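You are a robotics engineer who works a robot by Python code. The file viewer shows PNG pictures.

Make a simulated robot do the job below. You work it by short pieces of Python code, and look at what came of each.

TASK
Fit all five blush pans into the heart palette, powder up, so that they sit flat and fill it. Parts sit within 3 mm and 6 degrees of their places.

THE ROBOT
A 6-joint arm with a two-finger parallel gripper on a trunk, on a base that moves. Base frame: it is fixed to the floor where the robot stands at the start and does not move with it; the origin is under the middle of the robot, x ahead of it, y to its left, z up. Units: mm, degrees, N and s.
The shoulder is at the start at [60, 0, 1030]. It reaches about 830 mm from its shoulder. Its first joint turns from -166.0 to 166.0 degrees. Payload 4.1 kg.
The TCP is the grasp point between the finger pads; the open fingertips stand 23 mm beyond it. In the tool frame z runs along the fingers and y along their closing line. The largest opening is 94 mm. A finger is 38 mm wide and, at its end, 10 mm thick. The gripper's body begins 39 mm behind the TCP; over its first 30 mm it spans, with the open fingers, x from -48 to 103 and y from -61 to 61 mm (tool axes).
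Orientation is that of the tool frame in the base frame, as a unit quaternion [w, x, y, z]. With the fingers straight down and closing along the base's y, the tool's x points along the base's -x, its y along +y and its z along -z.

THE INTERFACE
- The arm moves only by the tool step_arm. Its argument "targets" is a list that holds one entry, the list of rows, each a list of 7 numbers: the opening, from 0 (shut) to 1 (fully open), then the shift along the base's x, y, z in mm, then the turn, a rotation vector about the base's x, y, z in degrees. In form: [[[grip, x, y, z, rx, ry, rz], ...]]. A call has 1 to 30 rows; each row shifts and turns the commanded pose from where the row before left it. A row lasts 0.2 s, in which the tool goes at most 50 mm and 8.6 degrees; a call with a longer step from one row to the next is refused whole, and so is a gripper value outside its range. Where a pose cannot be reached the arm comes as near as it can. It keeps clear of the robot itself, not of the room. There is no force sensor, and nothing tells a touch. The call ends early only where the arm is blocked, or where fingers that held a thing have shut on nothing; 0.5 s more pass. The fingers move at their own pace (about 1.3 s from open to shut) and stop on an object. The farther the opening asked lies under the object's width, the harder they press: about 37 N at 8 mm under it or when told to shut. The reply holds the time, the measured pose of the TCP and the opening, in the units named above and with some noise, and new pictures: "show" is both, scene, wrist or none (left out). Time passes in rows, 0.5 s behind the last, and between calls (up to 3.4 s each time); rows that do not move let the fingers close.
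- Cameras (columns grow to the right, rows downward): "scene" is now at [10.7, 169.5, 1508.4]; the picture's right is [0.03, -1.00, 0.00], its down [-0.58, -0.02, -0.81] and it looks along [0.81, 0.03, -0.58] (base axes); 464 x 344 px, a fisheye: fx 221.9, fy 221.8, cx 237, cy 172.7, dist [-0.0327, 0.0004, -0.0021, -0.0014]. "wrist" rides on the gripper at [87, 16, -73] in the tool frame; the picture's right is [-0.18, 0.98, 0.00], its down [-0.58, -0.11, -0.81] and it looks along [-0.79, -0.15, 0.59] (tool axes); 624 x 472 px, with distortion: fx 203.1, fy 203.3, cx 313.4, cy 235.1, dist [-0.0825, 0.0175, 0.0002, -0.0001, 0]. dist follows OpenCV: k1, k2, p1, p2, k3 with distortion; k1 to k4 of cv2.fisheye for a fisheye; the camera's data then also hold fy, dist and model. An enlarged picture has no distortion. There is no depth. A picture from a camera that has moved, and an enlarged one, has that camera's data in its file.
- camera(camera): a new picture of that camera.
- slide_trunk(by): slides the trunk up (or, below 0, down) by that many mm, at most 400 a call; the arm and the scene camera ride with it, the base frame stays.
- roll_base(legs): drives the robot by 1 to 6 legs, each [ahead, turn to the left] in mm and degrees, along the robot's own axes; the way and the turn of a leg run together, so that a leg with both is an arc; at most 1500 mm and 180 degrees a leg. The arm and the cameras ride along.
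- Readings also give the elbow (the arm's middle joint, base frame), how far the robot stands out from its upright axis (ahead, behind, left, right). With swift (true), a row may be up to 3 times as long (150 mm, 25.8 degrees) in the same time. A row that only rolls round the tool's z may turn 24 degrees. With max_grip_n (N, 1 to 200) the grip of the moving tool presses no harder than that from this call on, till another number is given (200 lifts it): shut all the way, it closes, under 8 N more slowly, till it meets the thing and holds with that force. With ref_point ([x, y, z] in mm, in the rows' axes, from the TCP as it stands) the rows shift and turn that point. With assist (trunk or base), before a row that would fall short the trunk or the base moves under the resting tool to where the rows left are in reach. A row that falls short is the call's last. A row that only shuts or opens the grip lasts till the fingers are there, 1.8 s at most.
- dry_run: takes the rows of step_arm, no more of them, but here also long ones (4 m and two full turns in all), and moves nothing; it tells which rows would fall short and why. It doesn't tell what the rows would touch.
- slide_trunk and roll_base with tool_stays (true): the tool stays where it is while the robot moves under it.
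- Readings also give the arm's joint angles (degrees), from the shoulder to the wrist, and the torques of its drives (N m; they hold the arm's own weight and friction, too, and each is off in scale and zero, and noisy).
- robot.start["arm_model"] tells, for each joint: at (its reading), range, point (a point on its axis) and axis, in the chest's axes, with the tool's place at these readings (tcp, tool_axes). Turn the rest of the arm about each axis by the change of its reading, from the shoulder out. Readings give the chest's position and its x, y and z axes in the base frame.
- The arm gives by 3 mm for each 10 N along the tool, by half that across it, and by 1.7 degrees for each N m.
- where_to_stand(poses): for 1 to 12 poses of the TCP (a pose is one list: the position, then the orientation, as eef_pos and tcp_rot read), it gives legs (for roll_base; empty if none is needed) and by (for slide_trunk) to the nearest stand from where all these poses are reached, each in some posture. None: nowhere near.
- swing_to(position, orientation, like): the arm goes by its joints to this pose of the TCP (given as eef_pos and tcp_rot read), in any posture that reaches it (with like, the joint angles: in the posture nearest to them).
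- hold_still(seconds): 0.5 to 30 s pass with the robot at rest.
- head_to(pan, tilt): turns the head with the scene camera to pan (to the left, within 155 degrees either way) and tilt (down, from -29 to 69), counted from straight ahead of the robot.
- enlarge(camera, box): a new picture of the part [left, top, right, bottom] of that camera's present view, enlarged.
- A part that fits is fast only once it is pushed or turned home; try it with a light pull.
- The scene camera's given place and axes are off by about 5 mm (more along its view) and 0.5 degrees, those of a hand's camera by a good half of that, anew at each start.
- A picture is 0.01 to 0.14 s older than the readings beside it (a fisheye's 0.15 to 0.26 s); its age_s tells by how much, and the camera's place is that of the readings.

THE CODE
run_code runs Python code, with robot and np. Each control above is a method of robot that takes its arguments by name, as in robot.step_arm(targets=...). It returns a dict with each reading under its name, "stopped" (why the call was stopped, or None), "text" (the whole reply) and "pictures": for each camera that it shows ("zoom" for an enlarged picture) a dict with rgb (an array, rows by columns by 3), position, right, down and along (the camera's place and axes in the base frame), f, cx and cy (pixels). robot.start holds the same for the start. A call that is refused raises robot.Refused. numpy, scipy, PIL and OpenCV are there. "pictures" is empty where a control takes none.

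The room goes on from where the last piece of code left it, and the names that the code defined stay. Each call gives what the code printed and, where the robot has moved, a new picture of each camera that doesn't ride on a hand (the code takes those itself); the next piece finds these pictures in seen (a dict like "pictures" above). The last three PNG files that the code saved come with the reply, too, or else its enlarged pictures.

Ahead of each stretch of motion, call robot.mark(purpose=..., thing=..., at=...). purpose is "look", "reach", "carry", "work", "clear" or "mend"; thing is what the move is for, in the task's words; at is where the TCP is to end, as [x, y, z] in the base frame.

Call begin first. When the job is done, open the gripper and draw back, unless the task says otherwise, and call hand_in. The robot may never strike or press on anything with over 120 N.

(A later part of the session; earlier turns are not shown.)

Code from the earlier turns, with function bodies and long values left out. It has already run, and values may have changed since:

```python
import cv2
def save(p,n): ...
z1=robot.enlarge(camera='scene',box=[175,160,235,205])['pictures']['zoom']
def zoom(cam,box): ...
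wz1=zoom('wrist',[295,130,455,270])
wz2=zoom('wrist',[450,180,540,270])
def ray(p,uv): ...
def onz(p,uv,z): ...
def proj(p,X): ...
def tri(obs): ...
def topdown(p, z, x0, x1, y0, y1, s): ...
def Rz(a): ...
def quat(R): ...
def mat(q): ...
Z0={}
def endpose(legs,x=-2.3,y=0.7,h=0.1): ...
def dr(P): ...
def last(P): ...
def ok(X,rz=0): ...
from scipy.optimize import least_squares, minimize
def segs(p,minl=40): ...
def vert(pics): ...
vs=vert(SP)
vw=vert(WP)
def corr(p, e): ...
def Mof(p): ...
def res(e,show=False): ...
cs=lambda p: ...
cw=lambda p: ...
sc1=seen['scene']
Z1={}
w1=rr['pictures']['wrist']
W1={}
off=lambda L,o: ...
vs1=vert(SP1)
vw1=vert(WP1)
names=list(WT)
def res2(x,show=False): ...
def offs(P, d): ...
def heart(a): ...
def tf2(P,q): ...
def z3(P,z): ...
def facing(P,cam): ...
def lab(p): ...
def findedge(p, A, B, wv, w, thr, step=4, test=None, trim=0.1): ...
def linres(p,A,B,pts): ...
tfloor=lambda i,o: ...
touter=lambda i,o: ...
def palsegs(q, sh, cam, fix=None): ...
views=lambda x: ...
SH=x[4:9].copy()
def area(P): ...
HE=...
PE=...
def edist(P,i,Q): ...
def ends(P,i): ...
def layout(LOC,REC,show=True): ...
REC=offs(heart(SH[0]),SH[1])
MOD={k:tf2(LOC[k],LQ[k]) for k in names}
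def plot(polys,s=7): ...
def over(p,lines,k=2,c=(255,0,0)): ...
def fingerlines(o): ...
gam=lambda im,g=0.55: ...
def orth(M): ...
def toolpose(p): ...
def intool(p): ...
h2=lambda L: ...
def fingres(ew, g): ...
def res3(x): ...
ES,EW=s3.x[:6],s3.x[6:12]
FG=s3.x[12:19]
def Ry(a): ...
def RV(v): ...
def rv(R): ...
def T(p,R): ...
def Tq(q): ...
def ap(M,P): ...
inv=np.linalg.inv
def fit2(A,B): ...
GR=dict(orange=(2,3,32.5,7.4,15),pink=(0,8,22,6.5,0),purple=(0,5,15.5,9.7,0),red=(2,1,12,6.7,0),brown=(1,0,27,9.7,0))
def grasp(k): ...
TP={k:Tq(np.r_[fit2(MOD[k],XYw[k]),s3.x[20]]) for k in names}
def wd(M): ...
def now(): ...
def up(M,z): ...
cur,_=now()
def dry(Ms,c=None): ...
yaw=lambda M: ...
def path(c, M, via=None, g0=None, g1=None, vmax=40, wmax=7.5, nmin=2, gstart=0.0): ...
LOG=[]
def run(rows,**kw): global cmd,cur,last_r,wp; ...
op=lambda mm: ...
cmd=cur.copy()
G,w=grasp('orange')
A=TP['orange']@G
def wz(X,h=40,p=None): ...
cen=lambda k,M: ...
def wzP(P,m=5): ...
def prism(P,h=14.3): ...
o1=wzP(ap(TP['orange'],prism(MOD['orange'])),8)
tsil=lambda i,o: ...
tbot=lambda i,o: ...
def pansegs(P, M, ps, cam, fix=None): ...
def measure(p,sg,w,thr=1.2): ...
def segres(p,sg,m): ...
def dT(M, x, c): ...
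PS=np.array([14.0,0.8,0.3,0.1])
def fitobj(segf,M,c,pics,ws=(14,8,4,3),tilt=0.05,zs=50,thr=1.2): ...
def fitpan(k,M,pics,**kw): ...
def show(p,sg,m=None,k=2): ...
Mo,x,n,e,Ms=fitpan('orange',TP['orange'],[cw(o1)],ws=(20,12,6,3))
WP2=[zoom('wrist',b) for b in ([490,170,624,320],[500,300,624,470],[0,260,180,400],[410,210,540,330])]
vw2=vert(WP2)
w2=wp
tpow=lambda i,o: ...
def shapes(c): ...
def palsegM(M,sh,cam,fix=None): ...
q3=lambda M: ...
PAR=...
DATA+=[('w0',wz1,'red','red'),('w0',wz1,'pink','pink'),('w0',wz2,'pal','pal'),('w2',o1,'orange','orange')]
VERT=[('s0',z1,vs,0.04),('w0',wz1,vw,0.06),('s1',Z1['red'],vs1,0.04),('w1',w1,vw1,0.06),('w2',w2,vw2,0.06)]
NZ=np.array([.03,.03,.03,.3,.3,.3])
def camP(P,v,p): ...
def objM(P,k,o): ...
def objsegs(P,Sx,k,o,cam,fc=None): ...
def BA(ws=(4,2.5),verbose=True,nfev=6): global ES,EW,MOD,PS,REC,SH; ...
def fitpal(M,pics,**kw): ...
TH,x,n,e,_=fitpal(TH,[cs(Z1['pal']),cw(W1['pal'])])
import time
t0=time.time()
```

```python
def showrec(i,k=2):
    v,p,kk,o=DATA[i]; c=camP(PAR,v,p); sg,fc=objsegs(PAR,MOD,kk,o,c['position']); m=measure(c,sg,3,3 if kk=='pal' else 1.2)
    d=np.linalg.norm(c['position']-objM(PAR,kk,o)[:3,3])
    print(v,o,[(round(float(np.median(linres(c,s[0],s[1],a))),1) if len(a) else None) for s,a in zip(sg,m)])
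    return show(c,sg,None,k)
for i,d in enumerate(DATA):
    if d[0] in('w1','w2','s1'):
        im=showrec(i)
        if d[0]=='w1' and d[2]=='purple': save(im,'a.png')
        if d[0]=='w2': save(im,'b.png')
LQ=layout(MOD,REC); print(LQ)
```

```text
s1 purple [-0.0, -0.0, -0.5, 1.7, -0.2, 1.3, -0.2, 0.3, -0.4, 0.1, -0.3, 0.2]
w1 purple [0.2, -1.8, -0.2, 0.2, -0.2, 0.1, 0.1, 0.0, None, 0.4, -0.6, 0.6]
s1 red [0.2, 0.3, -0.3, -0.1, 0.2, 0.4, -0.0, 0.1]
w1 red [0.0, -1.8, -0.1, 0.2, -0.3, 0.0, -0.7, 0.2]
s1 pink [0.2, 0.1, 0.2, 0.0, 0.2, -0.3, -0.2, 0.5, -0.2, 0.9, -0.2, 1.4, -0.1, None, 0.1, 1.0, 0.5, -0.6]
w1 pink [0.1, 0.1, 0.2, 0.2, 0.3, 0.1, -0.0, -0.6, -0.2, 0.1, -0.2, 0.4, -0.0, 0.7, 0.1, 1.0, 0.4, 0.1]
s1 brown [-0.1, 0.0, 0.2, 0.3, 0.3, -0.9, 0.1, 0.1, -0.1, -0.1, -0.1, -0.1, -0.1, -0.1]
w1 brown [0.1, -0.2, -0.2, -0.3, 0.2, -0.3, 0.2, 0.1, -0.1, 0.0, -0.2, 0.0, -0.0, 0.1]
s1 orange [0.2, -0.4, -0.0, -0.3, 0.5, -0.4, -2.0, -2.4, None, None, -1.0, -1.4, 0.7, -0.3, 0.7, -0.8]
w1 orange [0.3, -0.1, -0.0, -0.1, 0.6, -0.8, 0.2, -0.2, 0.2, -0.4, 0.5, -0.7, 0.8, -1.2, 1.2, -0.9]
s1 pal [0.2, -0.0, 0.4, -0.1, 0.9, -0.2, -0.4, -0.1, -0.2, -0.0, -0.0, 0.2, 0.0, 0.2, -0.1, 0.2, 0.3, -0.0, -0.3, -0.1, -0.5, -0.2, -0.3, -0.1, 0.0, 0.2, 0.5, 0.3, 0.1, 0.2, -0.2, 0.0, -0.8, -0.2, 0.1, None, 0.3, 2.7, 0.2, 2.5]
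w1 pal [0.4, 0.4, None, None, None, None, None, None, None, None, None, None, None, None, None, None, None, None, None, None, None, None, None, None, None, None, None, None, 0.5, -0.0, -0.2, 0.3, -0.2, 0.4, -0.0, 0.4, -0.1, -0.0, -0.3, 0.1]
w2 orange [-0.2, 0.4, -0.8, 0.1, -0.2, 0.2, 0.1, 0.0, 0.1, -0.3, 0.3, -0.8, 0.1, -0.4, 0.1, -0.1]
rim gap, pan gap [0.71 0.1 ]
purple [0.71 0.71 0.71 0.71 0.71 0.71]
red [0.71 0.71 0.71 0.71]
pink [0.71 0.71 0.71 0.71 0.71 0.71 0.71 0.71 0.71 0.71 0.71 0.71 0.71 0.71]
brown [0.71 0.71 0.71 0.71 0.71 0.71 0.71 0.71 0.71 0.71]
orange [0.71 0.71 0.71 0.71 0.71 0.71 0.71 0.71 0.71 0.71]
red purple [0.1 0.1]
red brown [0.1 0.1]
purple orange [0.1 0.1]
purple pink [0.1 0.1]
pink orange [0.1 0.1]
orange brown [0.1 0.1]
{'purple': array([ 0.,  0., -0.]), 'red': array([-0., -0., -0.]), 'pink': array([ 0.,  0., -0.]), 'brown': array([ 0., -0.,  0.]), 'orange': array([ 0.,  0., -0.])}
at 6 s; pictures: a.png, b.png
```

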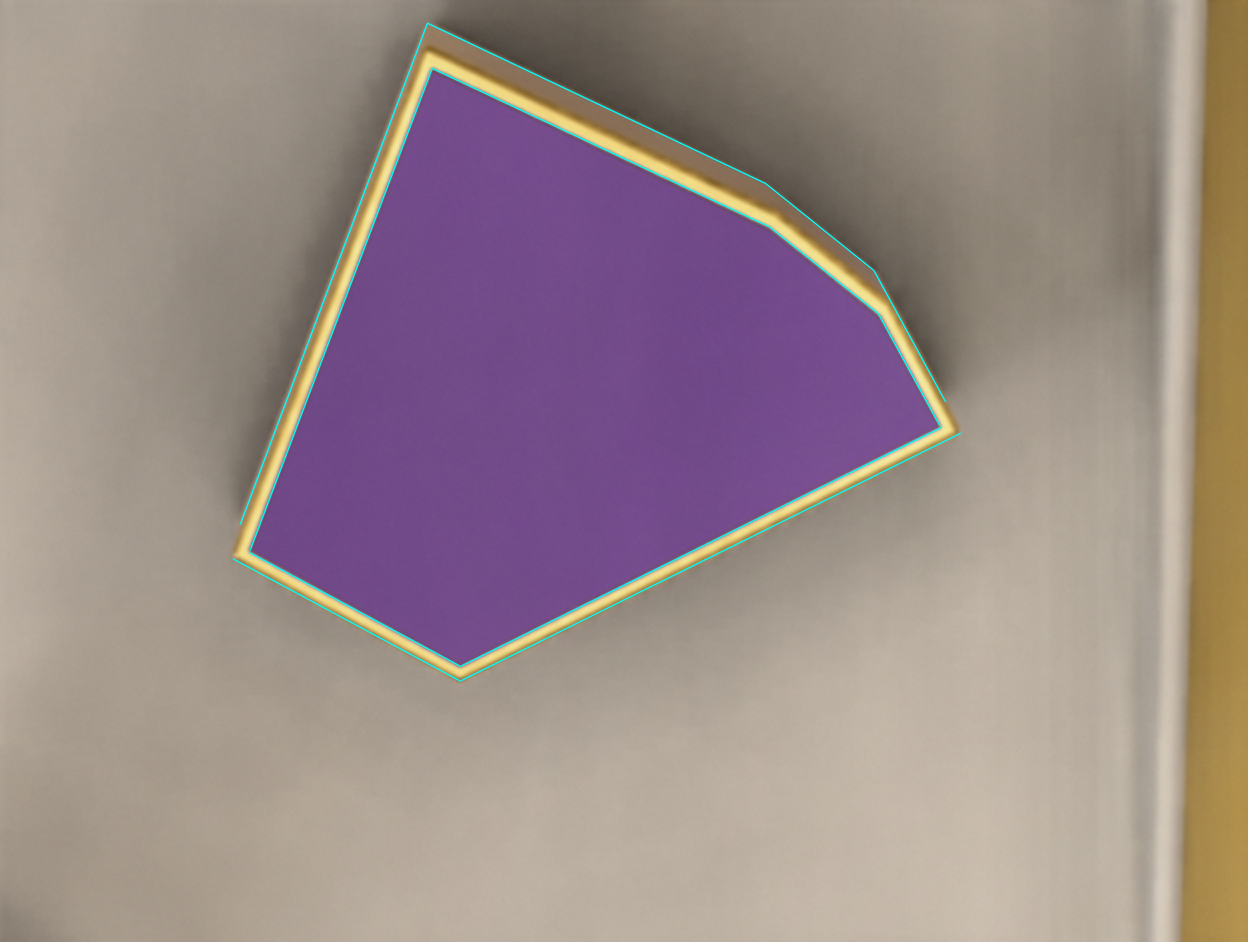

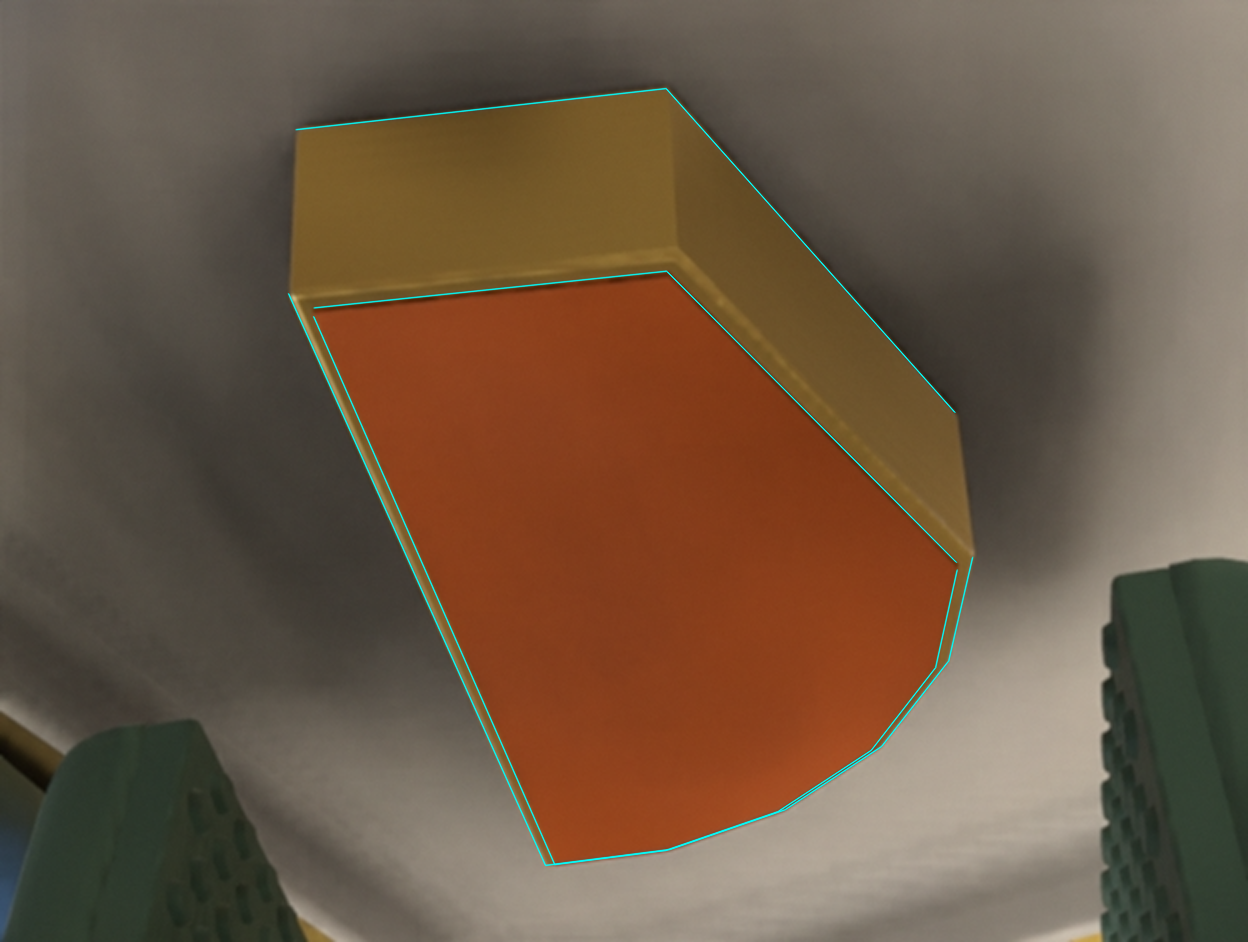

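```python
for k in names: TP[k]=objM(PAR,k,k)
TH=objM(PAR,'pal','pal')
Mo,x,n,e,Ms=fitpan('orange',TP['orange'],[cw(o1)],ws=(6,3)); print(x,n,e)
G,w=grasp('orange'); A=Mo@G; print(w,A[:3,3],rv(A[:3,:3]@cur[:3,:3].T))
rows=path(cur,A,g0=op(58),vmax=18)+[[op(58)]+[0]*6,[0]*7]
r=run(rows,max_grip_n=15); print('to target',cur[:3,3]-A[:3,3])
o2=wzP(ap(Mo,prism(MOD['orange'])),8)
M2,x,n,e,Ms=fitpan('orange',Mo,[cw(o2)],tilt=5); print(x,n,e)
save(show(cw(o2),pansegs(MOD['orange'],M2,PS,o2['position'])[0],Ms[0][1]),'a.png')
```

```text
[-0.13 -0.07 -0.43 -0.01  0.09 -0.03] 375 0.2265831685699684
41.6386308233554 [975.1  -33.67 831.47] [ 0.12  0.18 -0.52]
rows 5 stopped None t 8.6 open 40.8 tcp [975.   -34.24 832.3 ] read [976.0, -33.8, 833.7] err [-0.87 -2.01 -0.46] [ 0.12 -0.18  0.  ] 
 joints [25.6, 72.2, 0.0, 39.8, 2.8, 53.2, -9.3] torq [-0.93, -28.72, -0.2, -8.38, -0.08, -0.29, 0.11] chest [245.4, 50.0, 1035.1] [0.0, 0.0, 1.0] [246.8, 50.6, 16.4]
to target [-0.1  -0.56  0.83]
[ 1.09 -0.67  1.22  0.14  0.19 -0.29] 340 0.3152371064254522
at 9 s; pictures: scene, a.png
```

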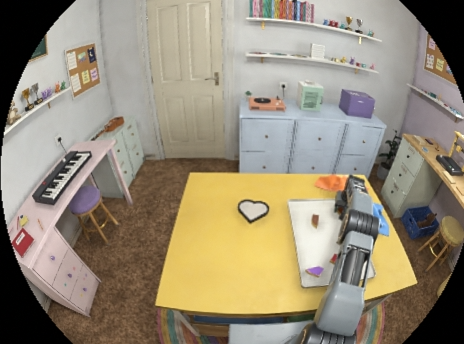

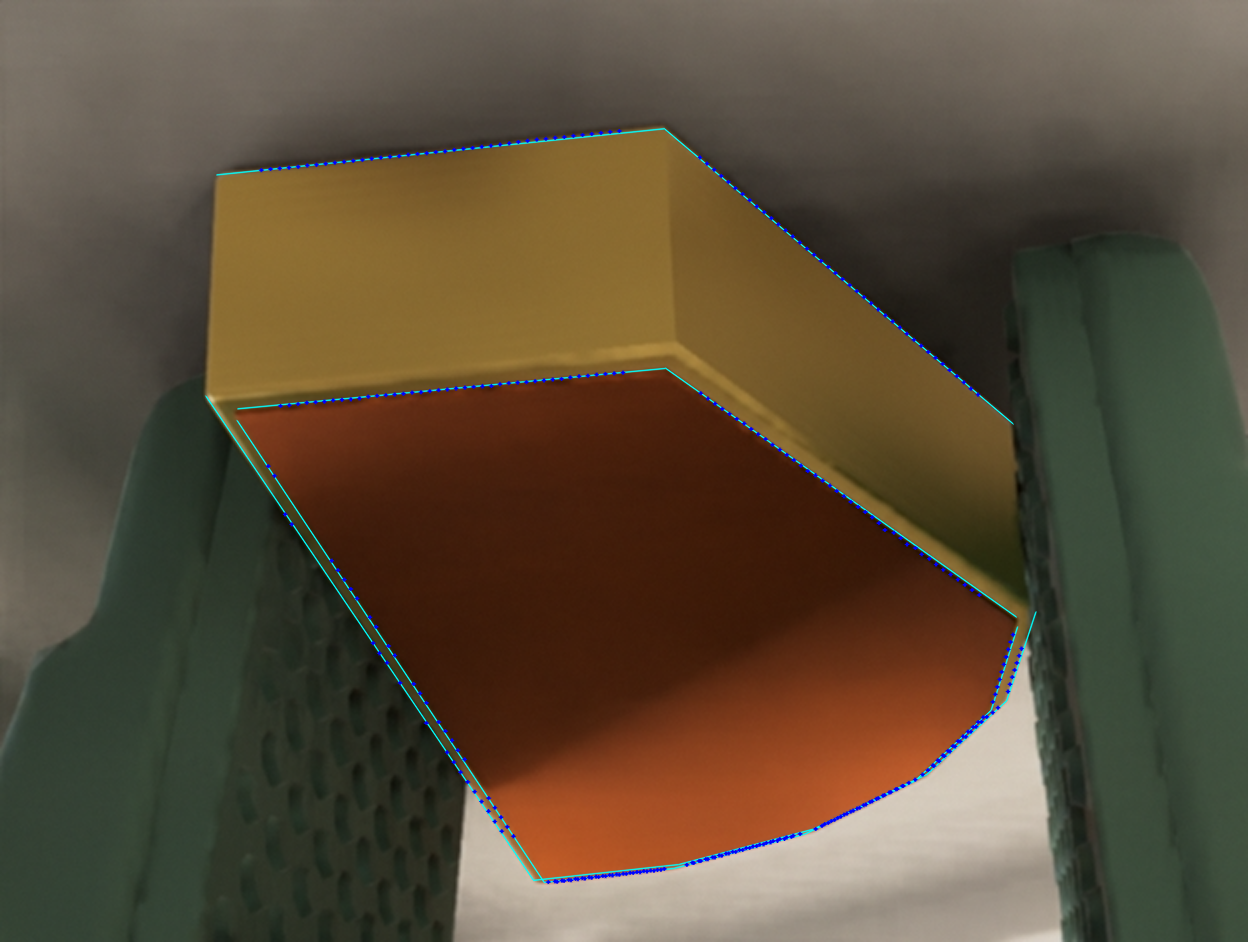

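```python
GH=inv(cur)@M2   # pan in the tool frame
print(inv(GH)[:3,3]-G[:3,3], rv(inv(GH)[:3,:3]@G[:3,:3].T))
B=TH@inv(GH)
robot.mark(purpose='carry',thing='orange blush pan',at=[float(v) for v in B[:3,3]])
Bh=up(B,12); Bh[:2,3]+=[-1.5,0]
rows=path(cur,Bh,via=[cur[:3,3]+[0,0,90],Bh[:3,3]+[0,0,70]],g0=0)
print(robot.dry_run(targets=[rows])['text'])
r=run(rows)
def palpts(M): O=offs(heart(SH[0]),SH[1]+SH[2]); return ap(M,np.vstack([z3(O,SH[3]),z3(O,-SH[4])]))
pa=wzP(palpts(TH),6); pb=wzP(ap(cur@GH,prism(MOD['orange'])),10)
save(pa,'a.png'); save(pb,'b.png')
def szoom(X,h=14):
    u,v=proj(cs(sc1),X)[0]; return zoom('scene',[u-h,v-h,u+h,v+h])
save(szoom(TH[:3,3]),'c.png')
```

```text
[-0.86  0.92 -0.45] [-0.12 -0.28  0.2 ]
every row is in reach
rows 14 stopped None t 11.9 open 40.8 tcp [893.65 354.63 847.11] read [894.1, 355.9, 847.9] err [-0.13 -1.99  0.09] [-0.23  0.06  0.06] 
 joints [-13.4, 72.7, 0.0, 36.3, -15.5, 66.1, 73.5] torq [-0.89, -28.36, -0.04, -8.84, -0.48, -0.13, 0.07] chest [245.2, 50.1, 1035.1] [-0.0002, 0.0, 1.0] [246.8, 50.6, 16.4]
at 12 s; pictures: scene, a.png, b.png, c.png
```

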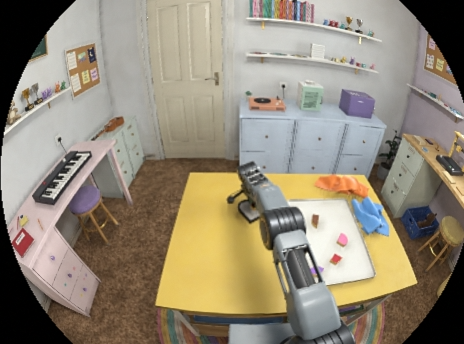

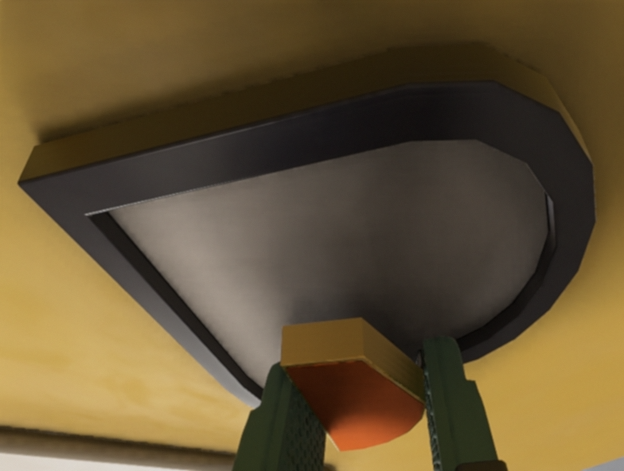

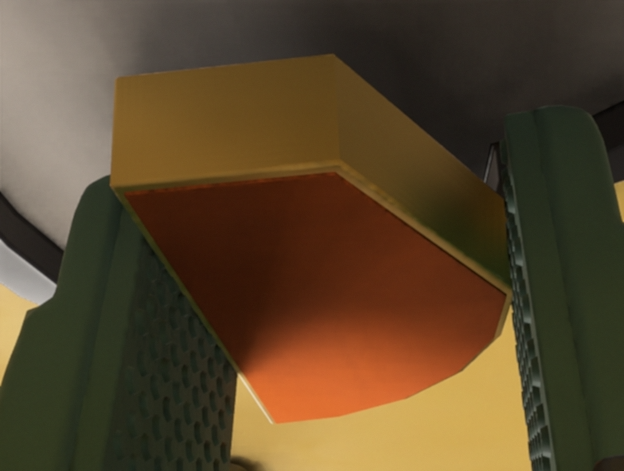

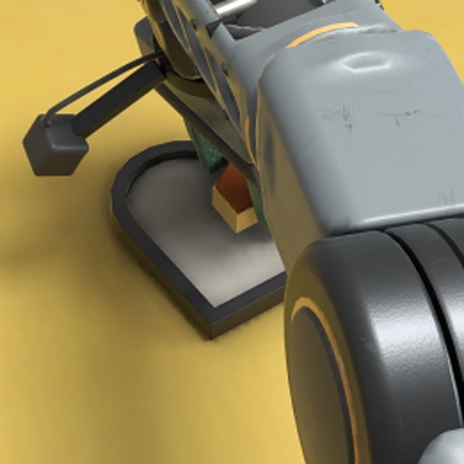

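```python
tfloor=lambda i,o: i[0]>o[0]+7 and np.hypot(i[1],i[2])<16 and i[1]>-3 and o[0]<50 and o[1]>-3 and abs(o[2])<12 and o[1]<9
touter=lambda i,o: i[0]<50 and i[1]>-3 and i[1]<9 and o[2]>25 and o[0]>i[0]+12 and o[1]<16
ttop=lambda i,o: i[2]<5 and -3<i[1]<8 and o[2]>i[2]+7 and -3<o[1]<12
def palsegs(q,sh,cam,fix=None):
    Hh=heart(sh[0]); I=offs(Hh,sh[1]); O=offs(Hh,sh[1]+sh[2]); fc=np.r_[facing(I,cam),facing(O,cam)] if fix is None else fix; out=[]
    for i in range(20):
        j=(i+1)%20; zi=sh[3] if fc[i]>0 else 0
        out.append((np.r_[I[i],zi],np.r_[I[j],zi],(1,0,0),tfloor))
        if fc[20+i]>0:
            out.append((np.r_[O[i],sh[3]],np.r_[O[j],sh[3]],(0,0,-1.5),ttop)); out.append((np.r_[O[i],-sh[4]],np.r_[O[j],-sh[4]],(-1,0,0),touter))
        else: out.append((np.r_[O[i],sh[3]],np.r_[O[j],sh[3]],(-1,0,0),lambda i,o:touter(i,o) and i[2]<12))
    return out,fc
def tiles(P,nx=2,ny=2,m=5):
    uv=proj(cw(wp),P); lo,hi=np.maximum(uv.min(0)-m,0),np.minimum(uv.max(0)+m,[624,270]); d=(hi-lo)/[nx,ny]
    return [zoom('wrist',[*(lo+d*[i,j]),*(lo+d*[i+1,j+1])]) for j in range(ny) for i in range(nx)]
def fitpal(M,pics,**kw): return fitobj(lambda M,cam,fc:palsegM(M,SH,cam,fc),M,M[:3,3].copy(),pics,thr=1.8,**kw)
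pt3=tiles(palpts(TH))
TH3,x,n,e,Ms=fitpal(TH,[cw(pa)],tilt=0.3); print(x,n,e)
TH3,x,n,e,Ms=fitpal(TH3,[cw(p) for p in pt3],tilt=0.3,ws=(8,4,3)); print(x,n,e)
ims=[show(cw(p),palsegM(TH3,SH,cw(p)['position'])[0],m[1],1) for p,m in zip(pt3,Ms)]
save(np.vstack([np.hstack(ims[:2]),np.hstack(ims[2:])]),'a.png')
M3,x,n,e,Ms=fitpan('orange',cur@GH,[cw(pb)],tilt=5); print(x,n,e)
def rel(k,M,H):
    D=inv(H)@M; c=np.r_[MOD[k].mean(0),0]; return np.r_[ap(D,c)[0]-c,rv(D[:3,:3])]
print('rel',rel('orange',M3,TH3))
save(show(cw(pb),pansegs(MOD['orange'],M3,PS,pb['position'])[0],Ms[0][1]),'b.png')
```

```text
[ 0.46 -2.51  1.25  0.03  0.4  -0.08] 280 0.3793699916002611
[-0.37  0.07  0.15  0.07 -0.52  0.43] 400 0.6091979265491582
[ 0.   -0.04 -0.03  0.13 -0.1  -0.03] 251 0.35264019823998893
rel [-0.78  2.25 11.06 -0.15  0.31 -0.32]
at 12 s; pictures: a.png, b.png
```

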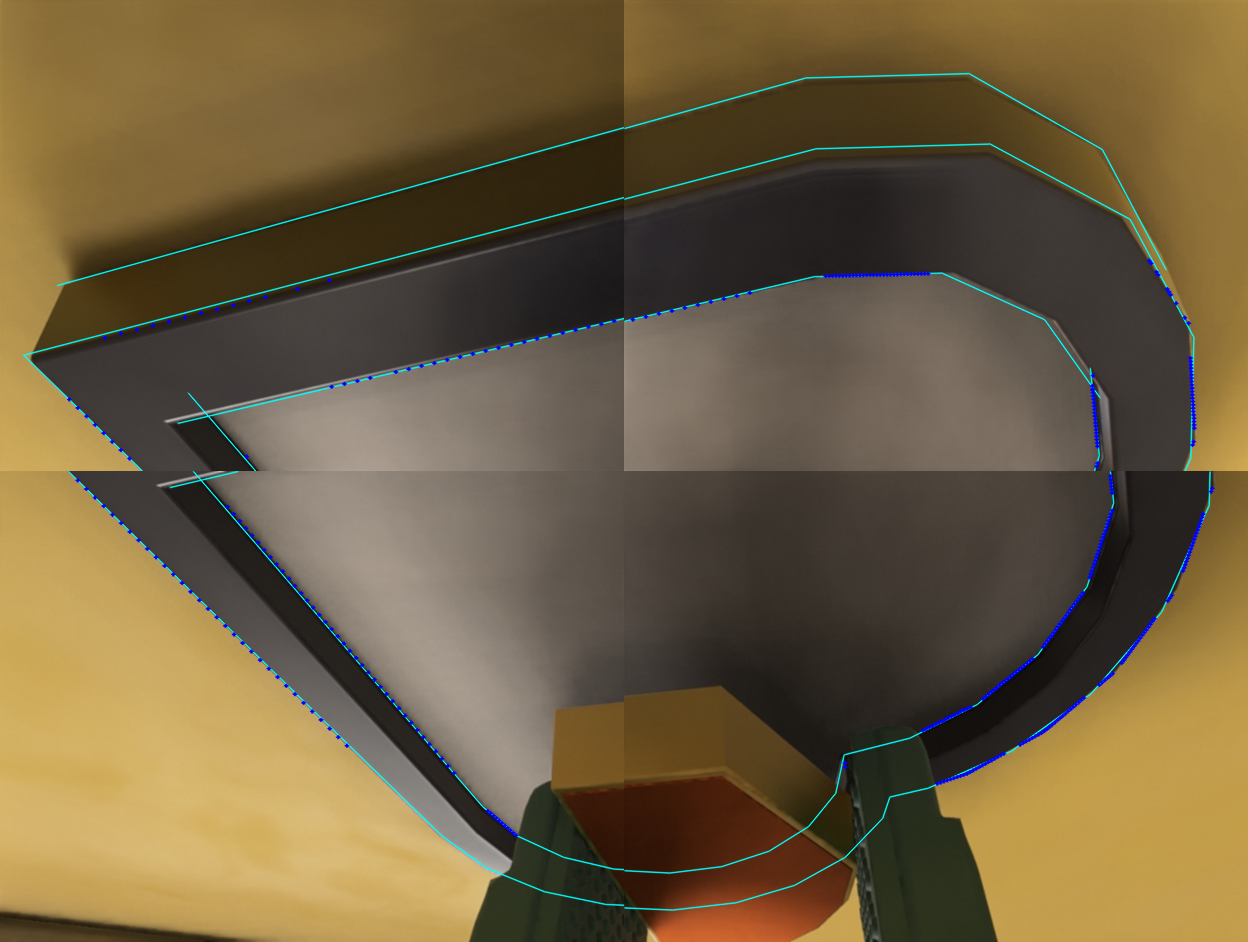

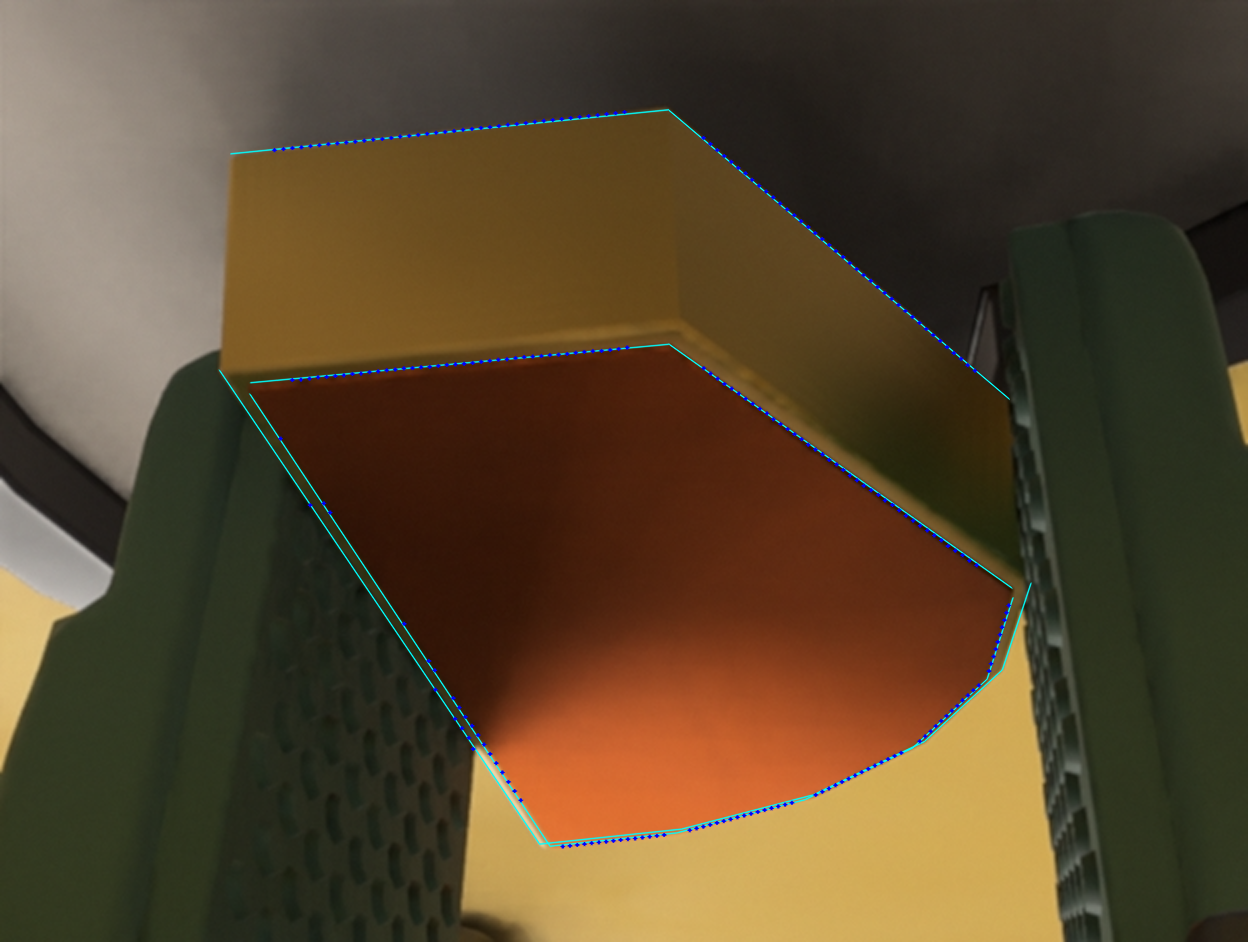

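```python
a_=wz(ap(TH3,[-62,0,3])[0],26); b_=wz(ap(TH3,[30,60,3])[0],34); c_=wz(ap(TH3,[-5,62,2])[0],40)
for p,n in ((a_,'a'),(b_,'b'),(c_,'c')): save(gam(show(cw(p),palsegM(TH3,SH,cw(p)['position'])[0]),0.6),n+'.png')
print(ap(inv(TH3),cw(wp)['position']),palsegM(TH3,SH,cw(wp)['position'])[1])
```

```text
[[-43.8   79.61  87.73]] [-0.65 -0.63 -0.82 -0.95 -1.   -0.98 -0.89 -0.72 -0.49 -0.2  -1.   -0.94 -0.83 -0.66 -0.44 -0.14  0.21  0.6   0.93  0.8  -0.72 -0.66 -0.84 -0.95
 -1.   -0.98 -0.9  -0.75 -0.54 -0.26 -1.   -0.95 -0.86 -0.71 -0.51 -0.26  0.07  0.47  0.89  0.69]
at 12 s; pictures: a.png, b.png, c.png
```

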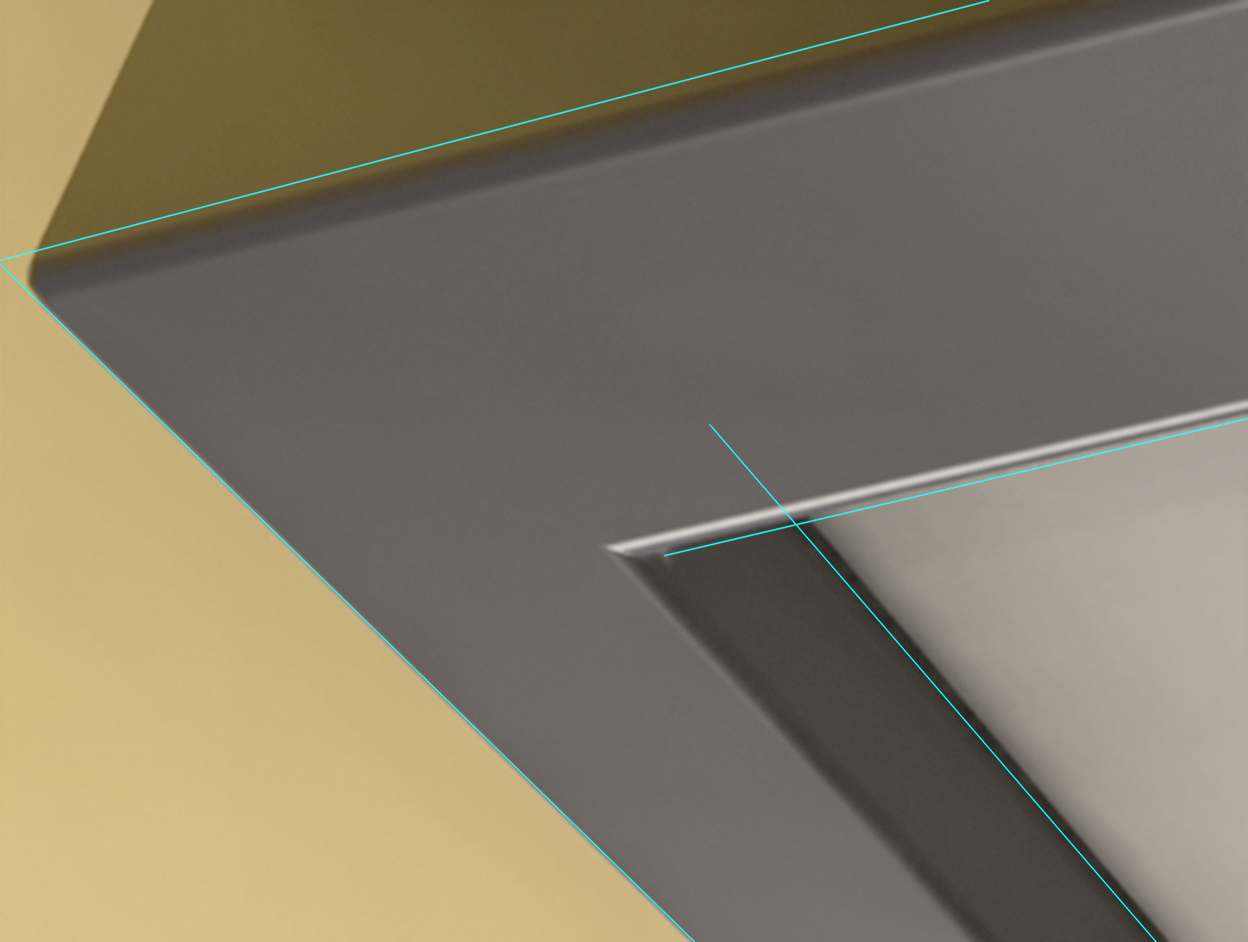

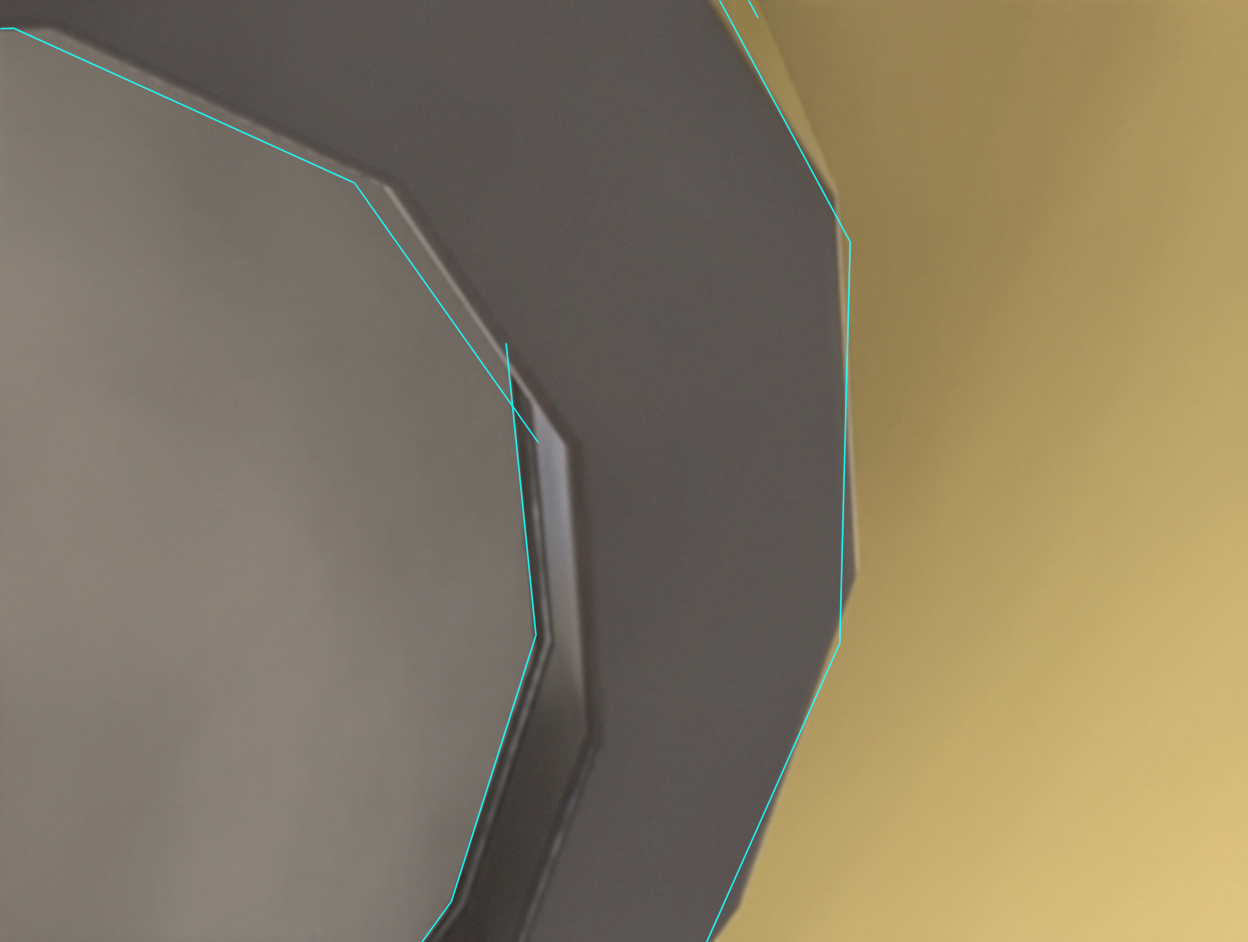

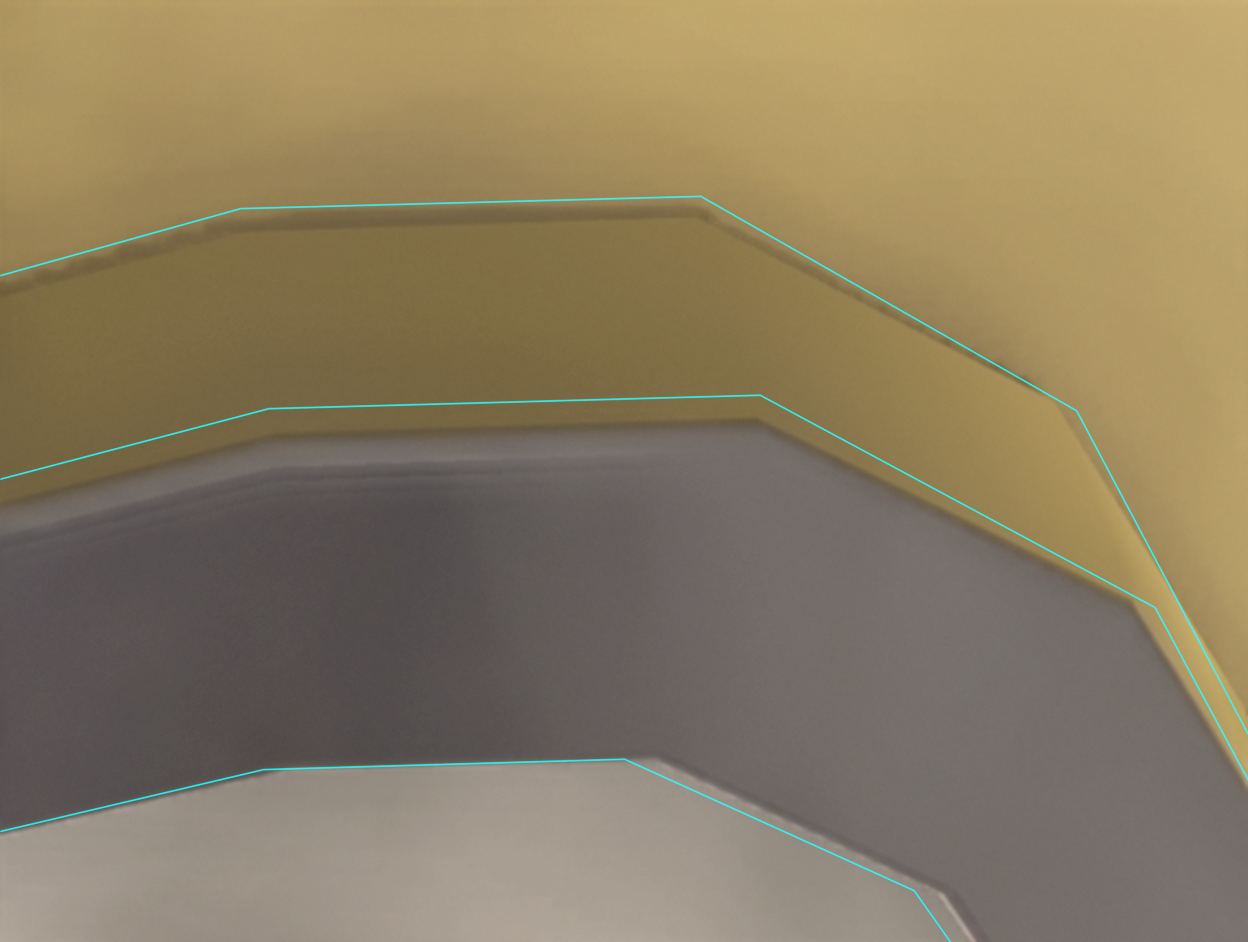

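```python
def outer(a,w):
    s=a/np.sqrt(2); R=a/2+w; t=np.linspace(np.radians(135),-np.arcsin(0.5*s/R),10)
    L=np.stack([1.5*s+R*np.cos(t),0.5*s+R*np.sin(t)],1)
    return np.vstack([[[-w*np.sqrt(2),0]],(L*[1,-1])[:9],L[::-1]])-[60,0]
def palsegs(q,sh,cam,fix=None):
    Hh=heart(sh[0]+sh[6])-[sh[6]*0.85,0]; I=offs(Hh,sh[1]+0.05); Ln=offs(Hh,sh[1]-sh[5]); O=outer(sh[0]+sh[6],sh[1]+sh[2])-[sh[6]*0.85,0]; O2=offs(O,-0.12)
    fc=np.r_[facing(I,cam),facing(O,cam)] if fix is None else fix; out=[]
    for i in range(20):
        j=(i+1)%20
        if fc[i]>0: out.append((np.r_[I[i],sh[3]-0.3],np.r_[I[j],sh[3]-0.3],(1,0,0),tfloor))
        else: out.append((np.r_[Ln[i],0],np.r_[Ln[j],0],(1,0,0),tfloor))
        if fc[20+i]>0:
            out.append((np.r_[O[i],sh[3]-0.35],np.r_[O[j],sh[3]-0.35],(0,0,-1.5),ttop)); out.append((np.r_[O[i],-sh[4]],np.r_[O[j],-sh[4]],(-1,0,0),lambda i,o:touter(i,o) and i[2]>8))
        else: out.append((np.r_[O2[i],sh[3]-0.15],np.r_[O2[j],sh[3]-0.15],(-1,0,0),lambda i,o:touter(i,o) and i[2]<12))
    return out,fc
PAR['SH']=np.r_[PAR['SH'][:4],0.3,0]
NZ=np.array([.08,.08,.08,.5,.5,.5])
DATA+=[('w4',p,'pal','pal') for p in pt3]+[('w3',o2,'orange','orange')]
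# start the new views from their own fits
def initview(v,p,Mfit,Mtrue):
    c=cw(p); D=Mtrue@inv(Mfit); M=orth(Mof(p))
    PAR['v'+v]=np.r_[rv(M.T@D[:3,:3]@Mof(c)),M.T@(ap(D,c['position'])[0]-p['position'])]-EW
initview('w4',pa,TH3,TH); initview('w3',o2,M2,TP['orange'])
def measure(p,sg,w,thr=1.2): return [findedge(p,A,B,wv,w,min(thr,1.8),test=t) for A,B,wv,t in sg]
BA(ws=(8,5,3,2.5),nfev=3)
TH=objM(PAR,'pal','pal')
TH3,x,n,e,Ms=fitpal(TH3,[cw(p) for p in pt3],tilt=0.3,ws=(10,6,4,3)); print(x,n,e)
ims=[show(cw(p),palsegM(TH3,SH,cw(p)['position'])[0],m[1],1) for p,m in zip(pt3,Ms)]
save(np.vstack([np.hstack(ims[:2]),np.hstack(ims[2:])]),'a.png')
M3,x,n,e,Ms=fitpan('orange',M3,[cw(pb)],tilt=5); print(x,n,e); print('rel',rel('orange',M3,TH3))
```

```text
ES [-0.4   0.26  0.27  0.43  4.63 -0.47] +- [0.06 0.07 0.06 0.73 0.62 0.97]
EW [-0.49 -0.3  -0.18 -0.73 -0.51 -2.96] +- [0.04 0.05 0.03 0.14 0.34 0.57]
FG [ 47.44  18.53  22.54  26.45 -47.91  21.43  39.08] +- [0.2  0.13 0.39 0.38 0.5  0.16 0.28]
C [ 70.87 -12.9   -5.93   5.62   9.8   37.55  39.55   0.07] +- [0.15 0.12 0.04 0.16 0.05 0.11 0.11 0.04]
PS [14.37  1.24  0.64  0.09] +- [0.04 0.02 0.03 0.01]
SH [0.45 8.58 5.47 7.05 0.78 0.76] +- [0.08 0.02 0.03 0.07 0.02 0.18]
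ztray [803.38] +- [0.55]
zpal [807.62] +- [0.55]
pal [873.07 360.37   6.44] +- [0.52 0.36 0.05]
purple [658.87  43.38  33.65] +- [0.49 0.31 0.07]
red [ 671.28  -25.92 -161.08] +- [0.47 0.29 0.12]
pink [ 782.33   -7.47 -102.89] +- [0.46 0.33 0.11]
brown [ 910.64   57.6  -138.06] +- [0.5  0.29 0.1 ]
orange [953.12 -41.04  43.56] +- [0.49 0.32 0.09]
vs0 [ 0.01  0.01 -0.01 -0.66  0.11 -0.37] +- [0.06 0.06 0.06 0.41 0.4  0.38]
vs1 [-0.02  0.    0.02  0.67 -0.07  0.37] +- [0.06 0.06 0.06 0.41 0.4  0.38]
vw1 [-0.02 -0.04 -0.   -0.34  0.01  0.57] +- [0.04 0.04 0.04 0.31 0.28 0.29]
vw0 [ 0.08 -0.05 -0.07 -0.12  0.17 -0.01] +- [0.04 0.05 0.04 0.38 0.34 0.41]
vw2 [-0.02 -0.03  0.04 -0.27  1.04  0.25] +- [0.05 0.06 0.05 0.3  0.26 0.3 ]
vw4 [-0.03  0.07  0.13 -0.04 -0.63 -0.5 ] +- [0.05 0.05 0.04 0.39 0.3  0.32]
vw3 [-0.04  0.03 -0.03  0.05 -0.5  -0.66] +- [0.05 0.06 0.06 0.29 0.25 0.3 ]
[('s0', 'purple', 106, 0.21), ('s1', 'purple', 190, 0.25), ('w1', 'purple', 335, 0.31), ('s0', 'red', 103, 0.12), ('s1', 'red', 150, 0.14), ('w1', 'red', 314, 0.2), ('s0', 'pink', 90, 0.2), ('s1', 'pink', 130, 0.21), ('w1', 'pink', 308, 0.24), ('s0', 'brown', 91, 0.24), ('s1', 'brown', 134, 0.09), ('w1', 'brown', 229, 0.15), ('s0', 'orange', 92, 0.34), ('s1', 'orange', 115, 0.4), ('w1', 'orange', 216, 0.41), ('s0', 'pal', 279, 0.11), ('s1', 'pal', 354, 0.11), ('w1', 'pal', 247, 0.08), ('w0', 'red', 77, 0.33), ('w0', 'pink', 47, 0.24), ('w0', 'pal', 342, 0.2), ('w2', 'orange', 376, 0.19), ('w4', 'pal', 48, 0.24), ('w4', 'pal', 162, 0.21), ('w4', 'pal', 83, 0.21), ('w4', 'pal', 186, 0.22), ('w3', 'orange', 339, 0.31)]
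[-0.41  0.89  1.23 -0.19  0.27 -0.51] 481 0.2153327151280564
[-0.3   0.41  0.52 -0.1  -0.17  0.07] 250 0.24645487006333866
rel [-0.6   2.   10.46 -0.11 -0.13  0.26]
at 12 s; pictures: a.png
```

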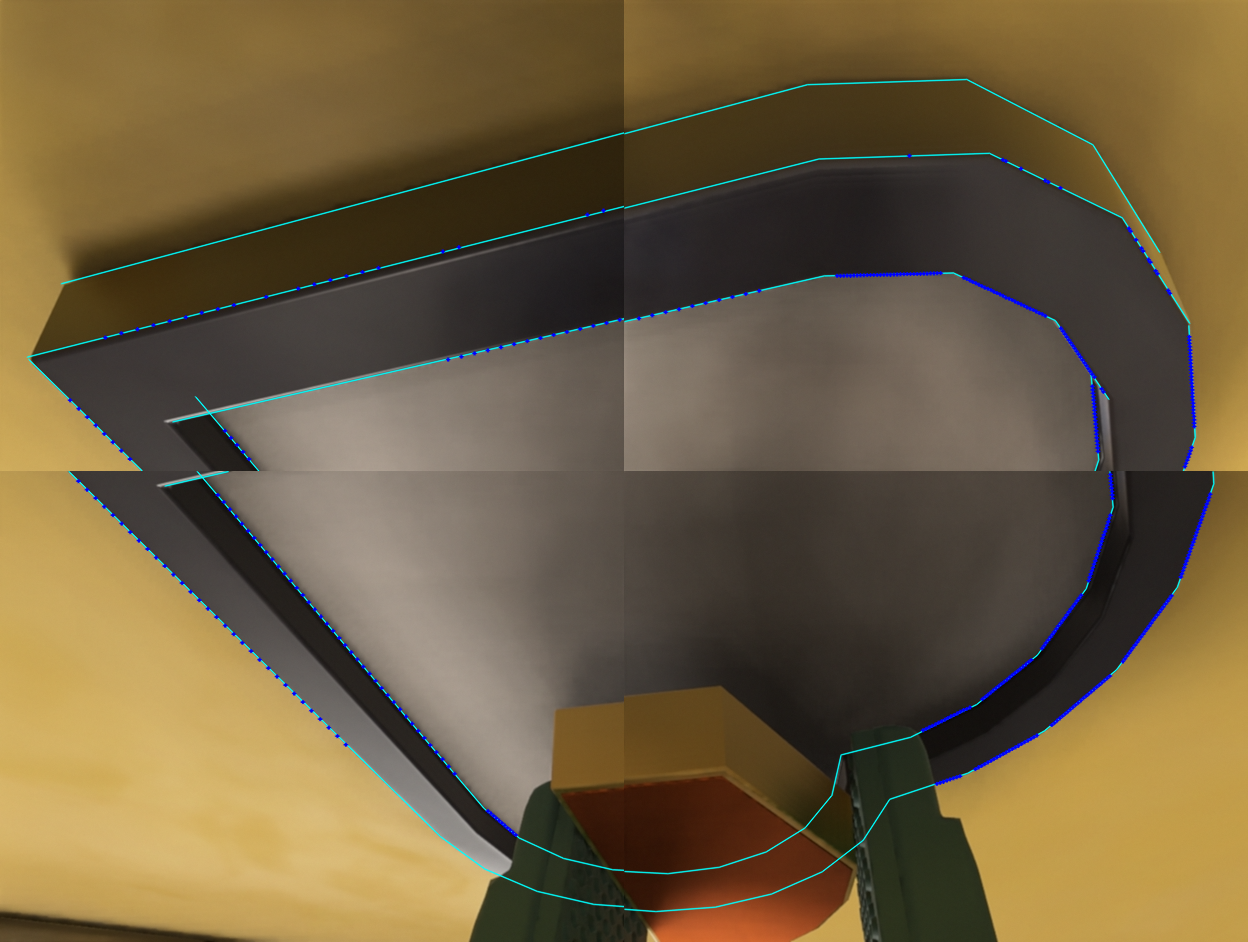

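```python
def recess(): return offs(heart(SH[0]+SH[6])-[SH[6]*0.85,0],SH[1])
REC=recess()
def poly(k,d): c=MOD[k].mean(0); return tf2(MOD[k]-c,[c[0]+d[0],c[1]+d[1],d[2]])
def rimgap(k,P): return np.concatenate([-edist(recess(),j,ends(P,i)) for i,j in HE[k].items()])
TGT={}
for k in names:
    s=least_squares(lambda d:np.r_[rimgap(k,poly(k,np.r_[d,0]))-0.45,0.3*d],[0,0]); TGT[k]=np.r_[s.x,0]; print(k,s.x,rimgap(k,poly(k,TGT[k])))
for a,i,b,j in PE: print(a,b,edist(poly(a,TGT[a]),i,ends(poly(b,TGT[b]),j)))
def place(k,H,d,z,tilt=None):
    c=np.r_[MOD[k].mean(0),0]; return H@dT(np.eye(4),np.r_[d[0],d[1],z,0,0,d[2]],c)
def fingers(M,o):
    return [ap(M,[(x,s*y,23) for x,y in ((19,o/2),(-19,o/2),(-19,o/2+10),(19,o/2+10))]) for s in (1,-1)]
GH=inv(cur)@M3
B1=place('orange',TH3,[-0.1,0.1,0],5.0)@inv(GH); B2=place('orange',TH3,TGT['orange']*0.7,0.3)@inv(GH)
for f in fingers(inv(TH3)@B2,48): print(f)
rows=path(cur,B1,g0=0,vmax=4)+path(B1,B2,g0=0,vmax=4); print(np.array(rows))
r=run(rows)
def look(k,H,M,nx=2,ny=2):
    pts_=tiles(palpts(H),nx,ny); pa=wzP(palpts(H),6); pb=wzP(ap(M,prism(MOD[k])),10)
    H1,x,n,e,Ms=fitpal(H,[cw(pa)],tilt=0.3,ws=(10,6,3)); H1,_,n,e,Ms=fitpal(H1,[cw(p) for p in pts_],tilt=0.5,ws=(6,4,3)); print('pal',H1[:3,3],rv(H1[:3,:3]),n,round(e,2))
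    save(show(cw(pa),palsegM(H1,SH,cw(pa)['position'])[0]),'a.png')
    M1,x,n,e,Ms=fitpan(k,M,[cw(pb)],tilt=5); print('pan moved',x,n,round(e,2))
    save(show(cw(pb),pansegs(MOD[k],M1,PS,cw(pb)['position'])[0],Ms[0][1]),'b.png')
    D=inv(H1)@M1; Pb=ap(D,z3(MOD[k],0)); print('rel',rel(k,M1,H1),'\nrim gaps',rimgap(k,Pb[:,:2]),'\nbottom z',Pb[:,2])
    return H1,M1,pts_,pb
TH4,M4,pt4,pb4=look('orange',TH3,cur@GH)
```

```text
purple [-0.13  0.62] [0.48 0.48 0.44 0.44 0.45 0.45]
red [-0.71  0.  ] [0.47 0.47 0.47 0.47]
pink [0.65 0.49] [0.63 0.63 0.48 0.48 0.39 0.39 0.36 0.36 0.39 0.39 0.49 0.49 0.63 0.63]
brown [ 0.06 -0.74] [0.49 0.49 0.45 0.45 0.41 0.41 0.43 0.43 0.51 0.51]
orange [ 0.65 -0.3 ] [0.53 0.53 0.44 0.44 0.4  0.4  0.43 0.43 0.51 0.51]
red purple [0.97 0.97]
red brown [1.21 1.21]
purple orange [1.35 1.35]
purple pink [0.92 0.92]
pink orange [0.91 0.91]
orange brown [0.87 0.87]
[[28.76 16.12  1.85]
 [54.86 -9.67 11.75]
 [61.89 -2.56 11.74]
 [35.79 23.23  1.84]]
[[ -4.99 -18.01   1.91]
 [ 21.11 -43.8   11.81]
 [ 14.07 -50.91  11.82]
 [-12.02 -25.12   1.93]]
[[ 0.    0.46 -1.05 -3.09  0.06  0.08 -0.15]
 [ 0.    0.35 -0.78 -2.32  0.04  0.06 -0.11]
 [ 0.    0.33 -0.15 -2.69  0.    0.    0.  ]
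 [ 0.    0.25 -0.11 -2.01  0.    0.    0.  ]]
rows 4 stopped None t 12.8 open 40.8 tcp [895.31 354.04 837.5 ] read [896.0, 352.8, 837.2] err [ 0.15 -0.48  0.6 ] [ 0.21 -0.02 -0.19] 
 joints [-13.0, 73.6, 0.0, 36.0, -15.1, 65.4, 73.7] torq [-0.65, -28.73, -0.22, -9.08, -0.43, -0.19, 0.1] chest [245.4, 50.2, 1035.1] [0.0, 0.0002, 1.0] [246.8, 50.6, 16.4]
pal [873.66 361.56 808.01] [-0.01  0.03  6.34] 499 0.23
pan moved [-0.16  0.19  0.11  0.12  0.03  0.07] 261 0.29
rel [ 0.25 -0.11  0.81  0.48  0.03 -0.13] 
rim gaps [1.   0.97 0.93 0.9  0.85 0.82 0.78 0.76 0.73 0.7 ] 
bottom z [0.97 1.07 0.95 0.52 0.59 0.68 0.78 0.88]
at 13 s; pictures: scene, a.png, b.png
```

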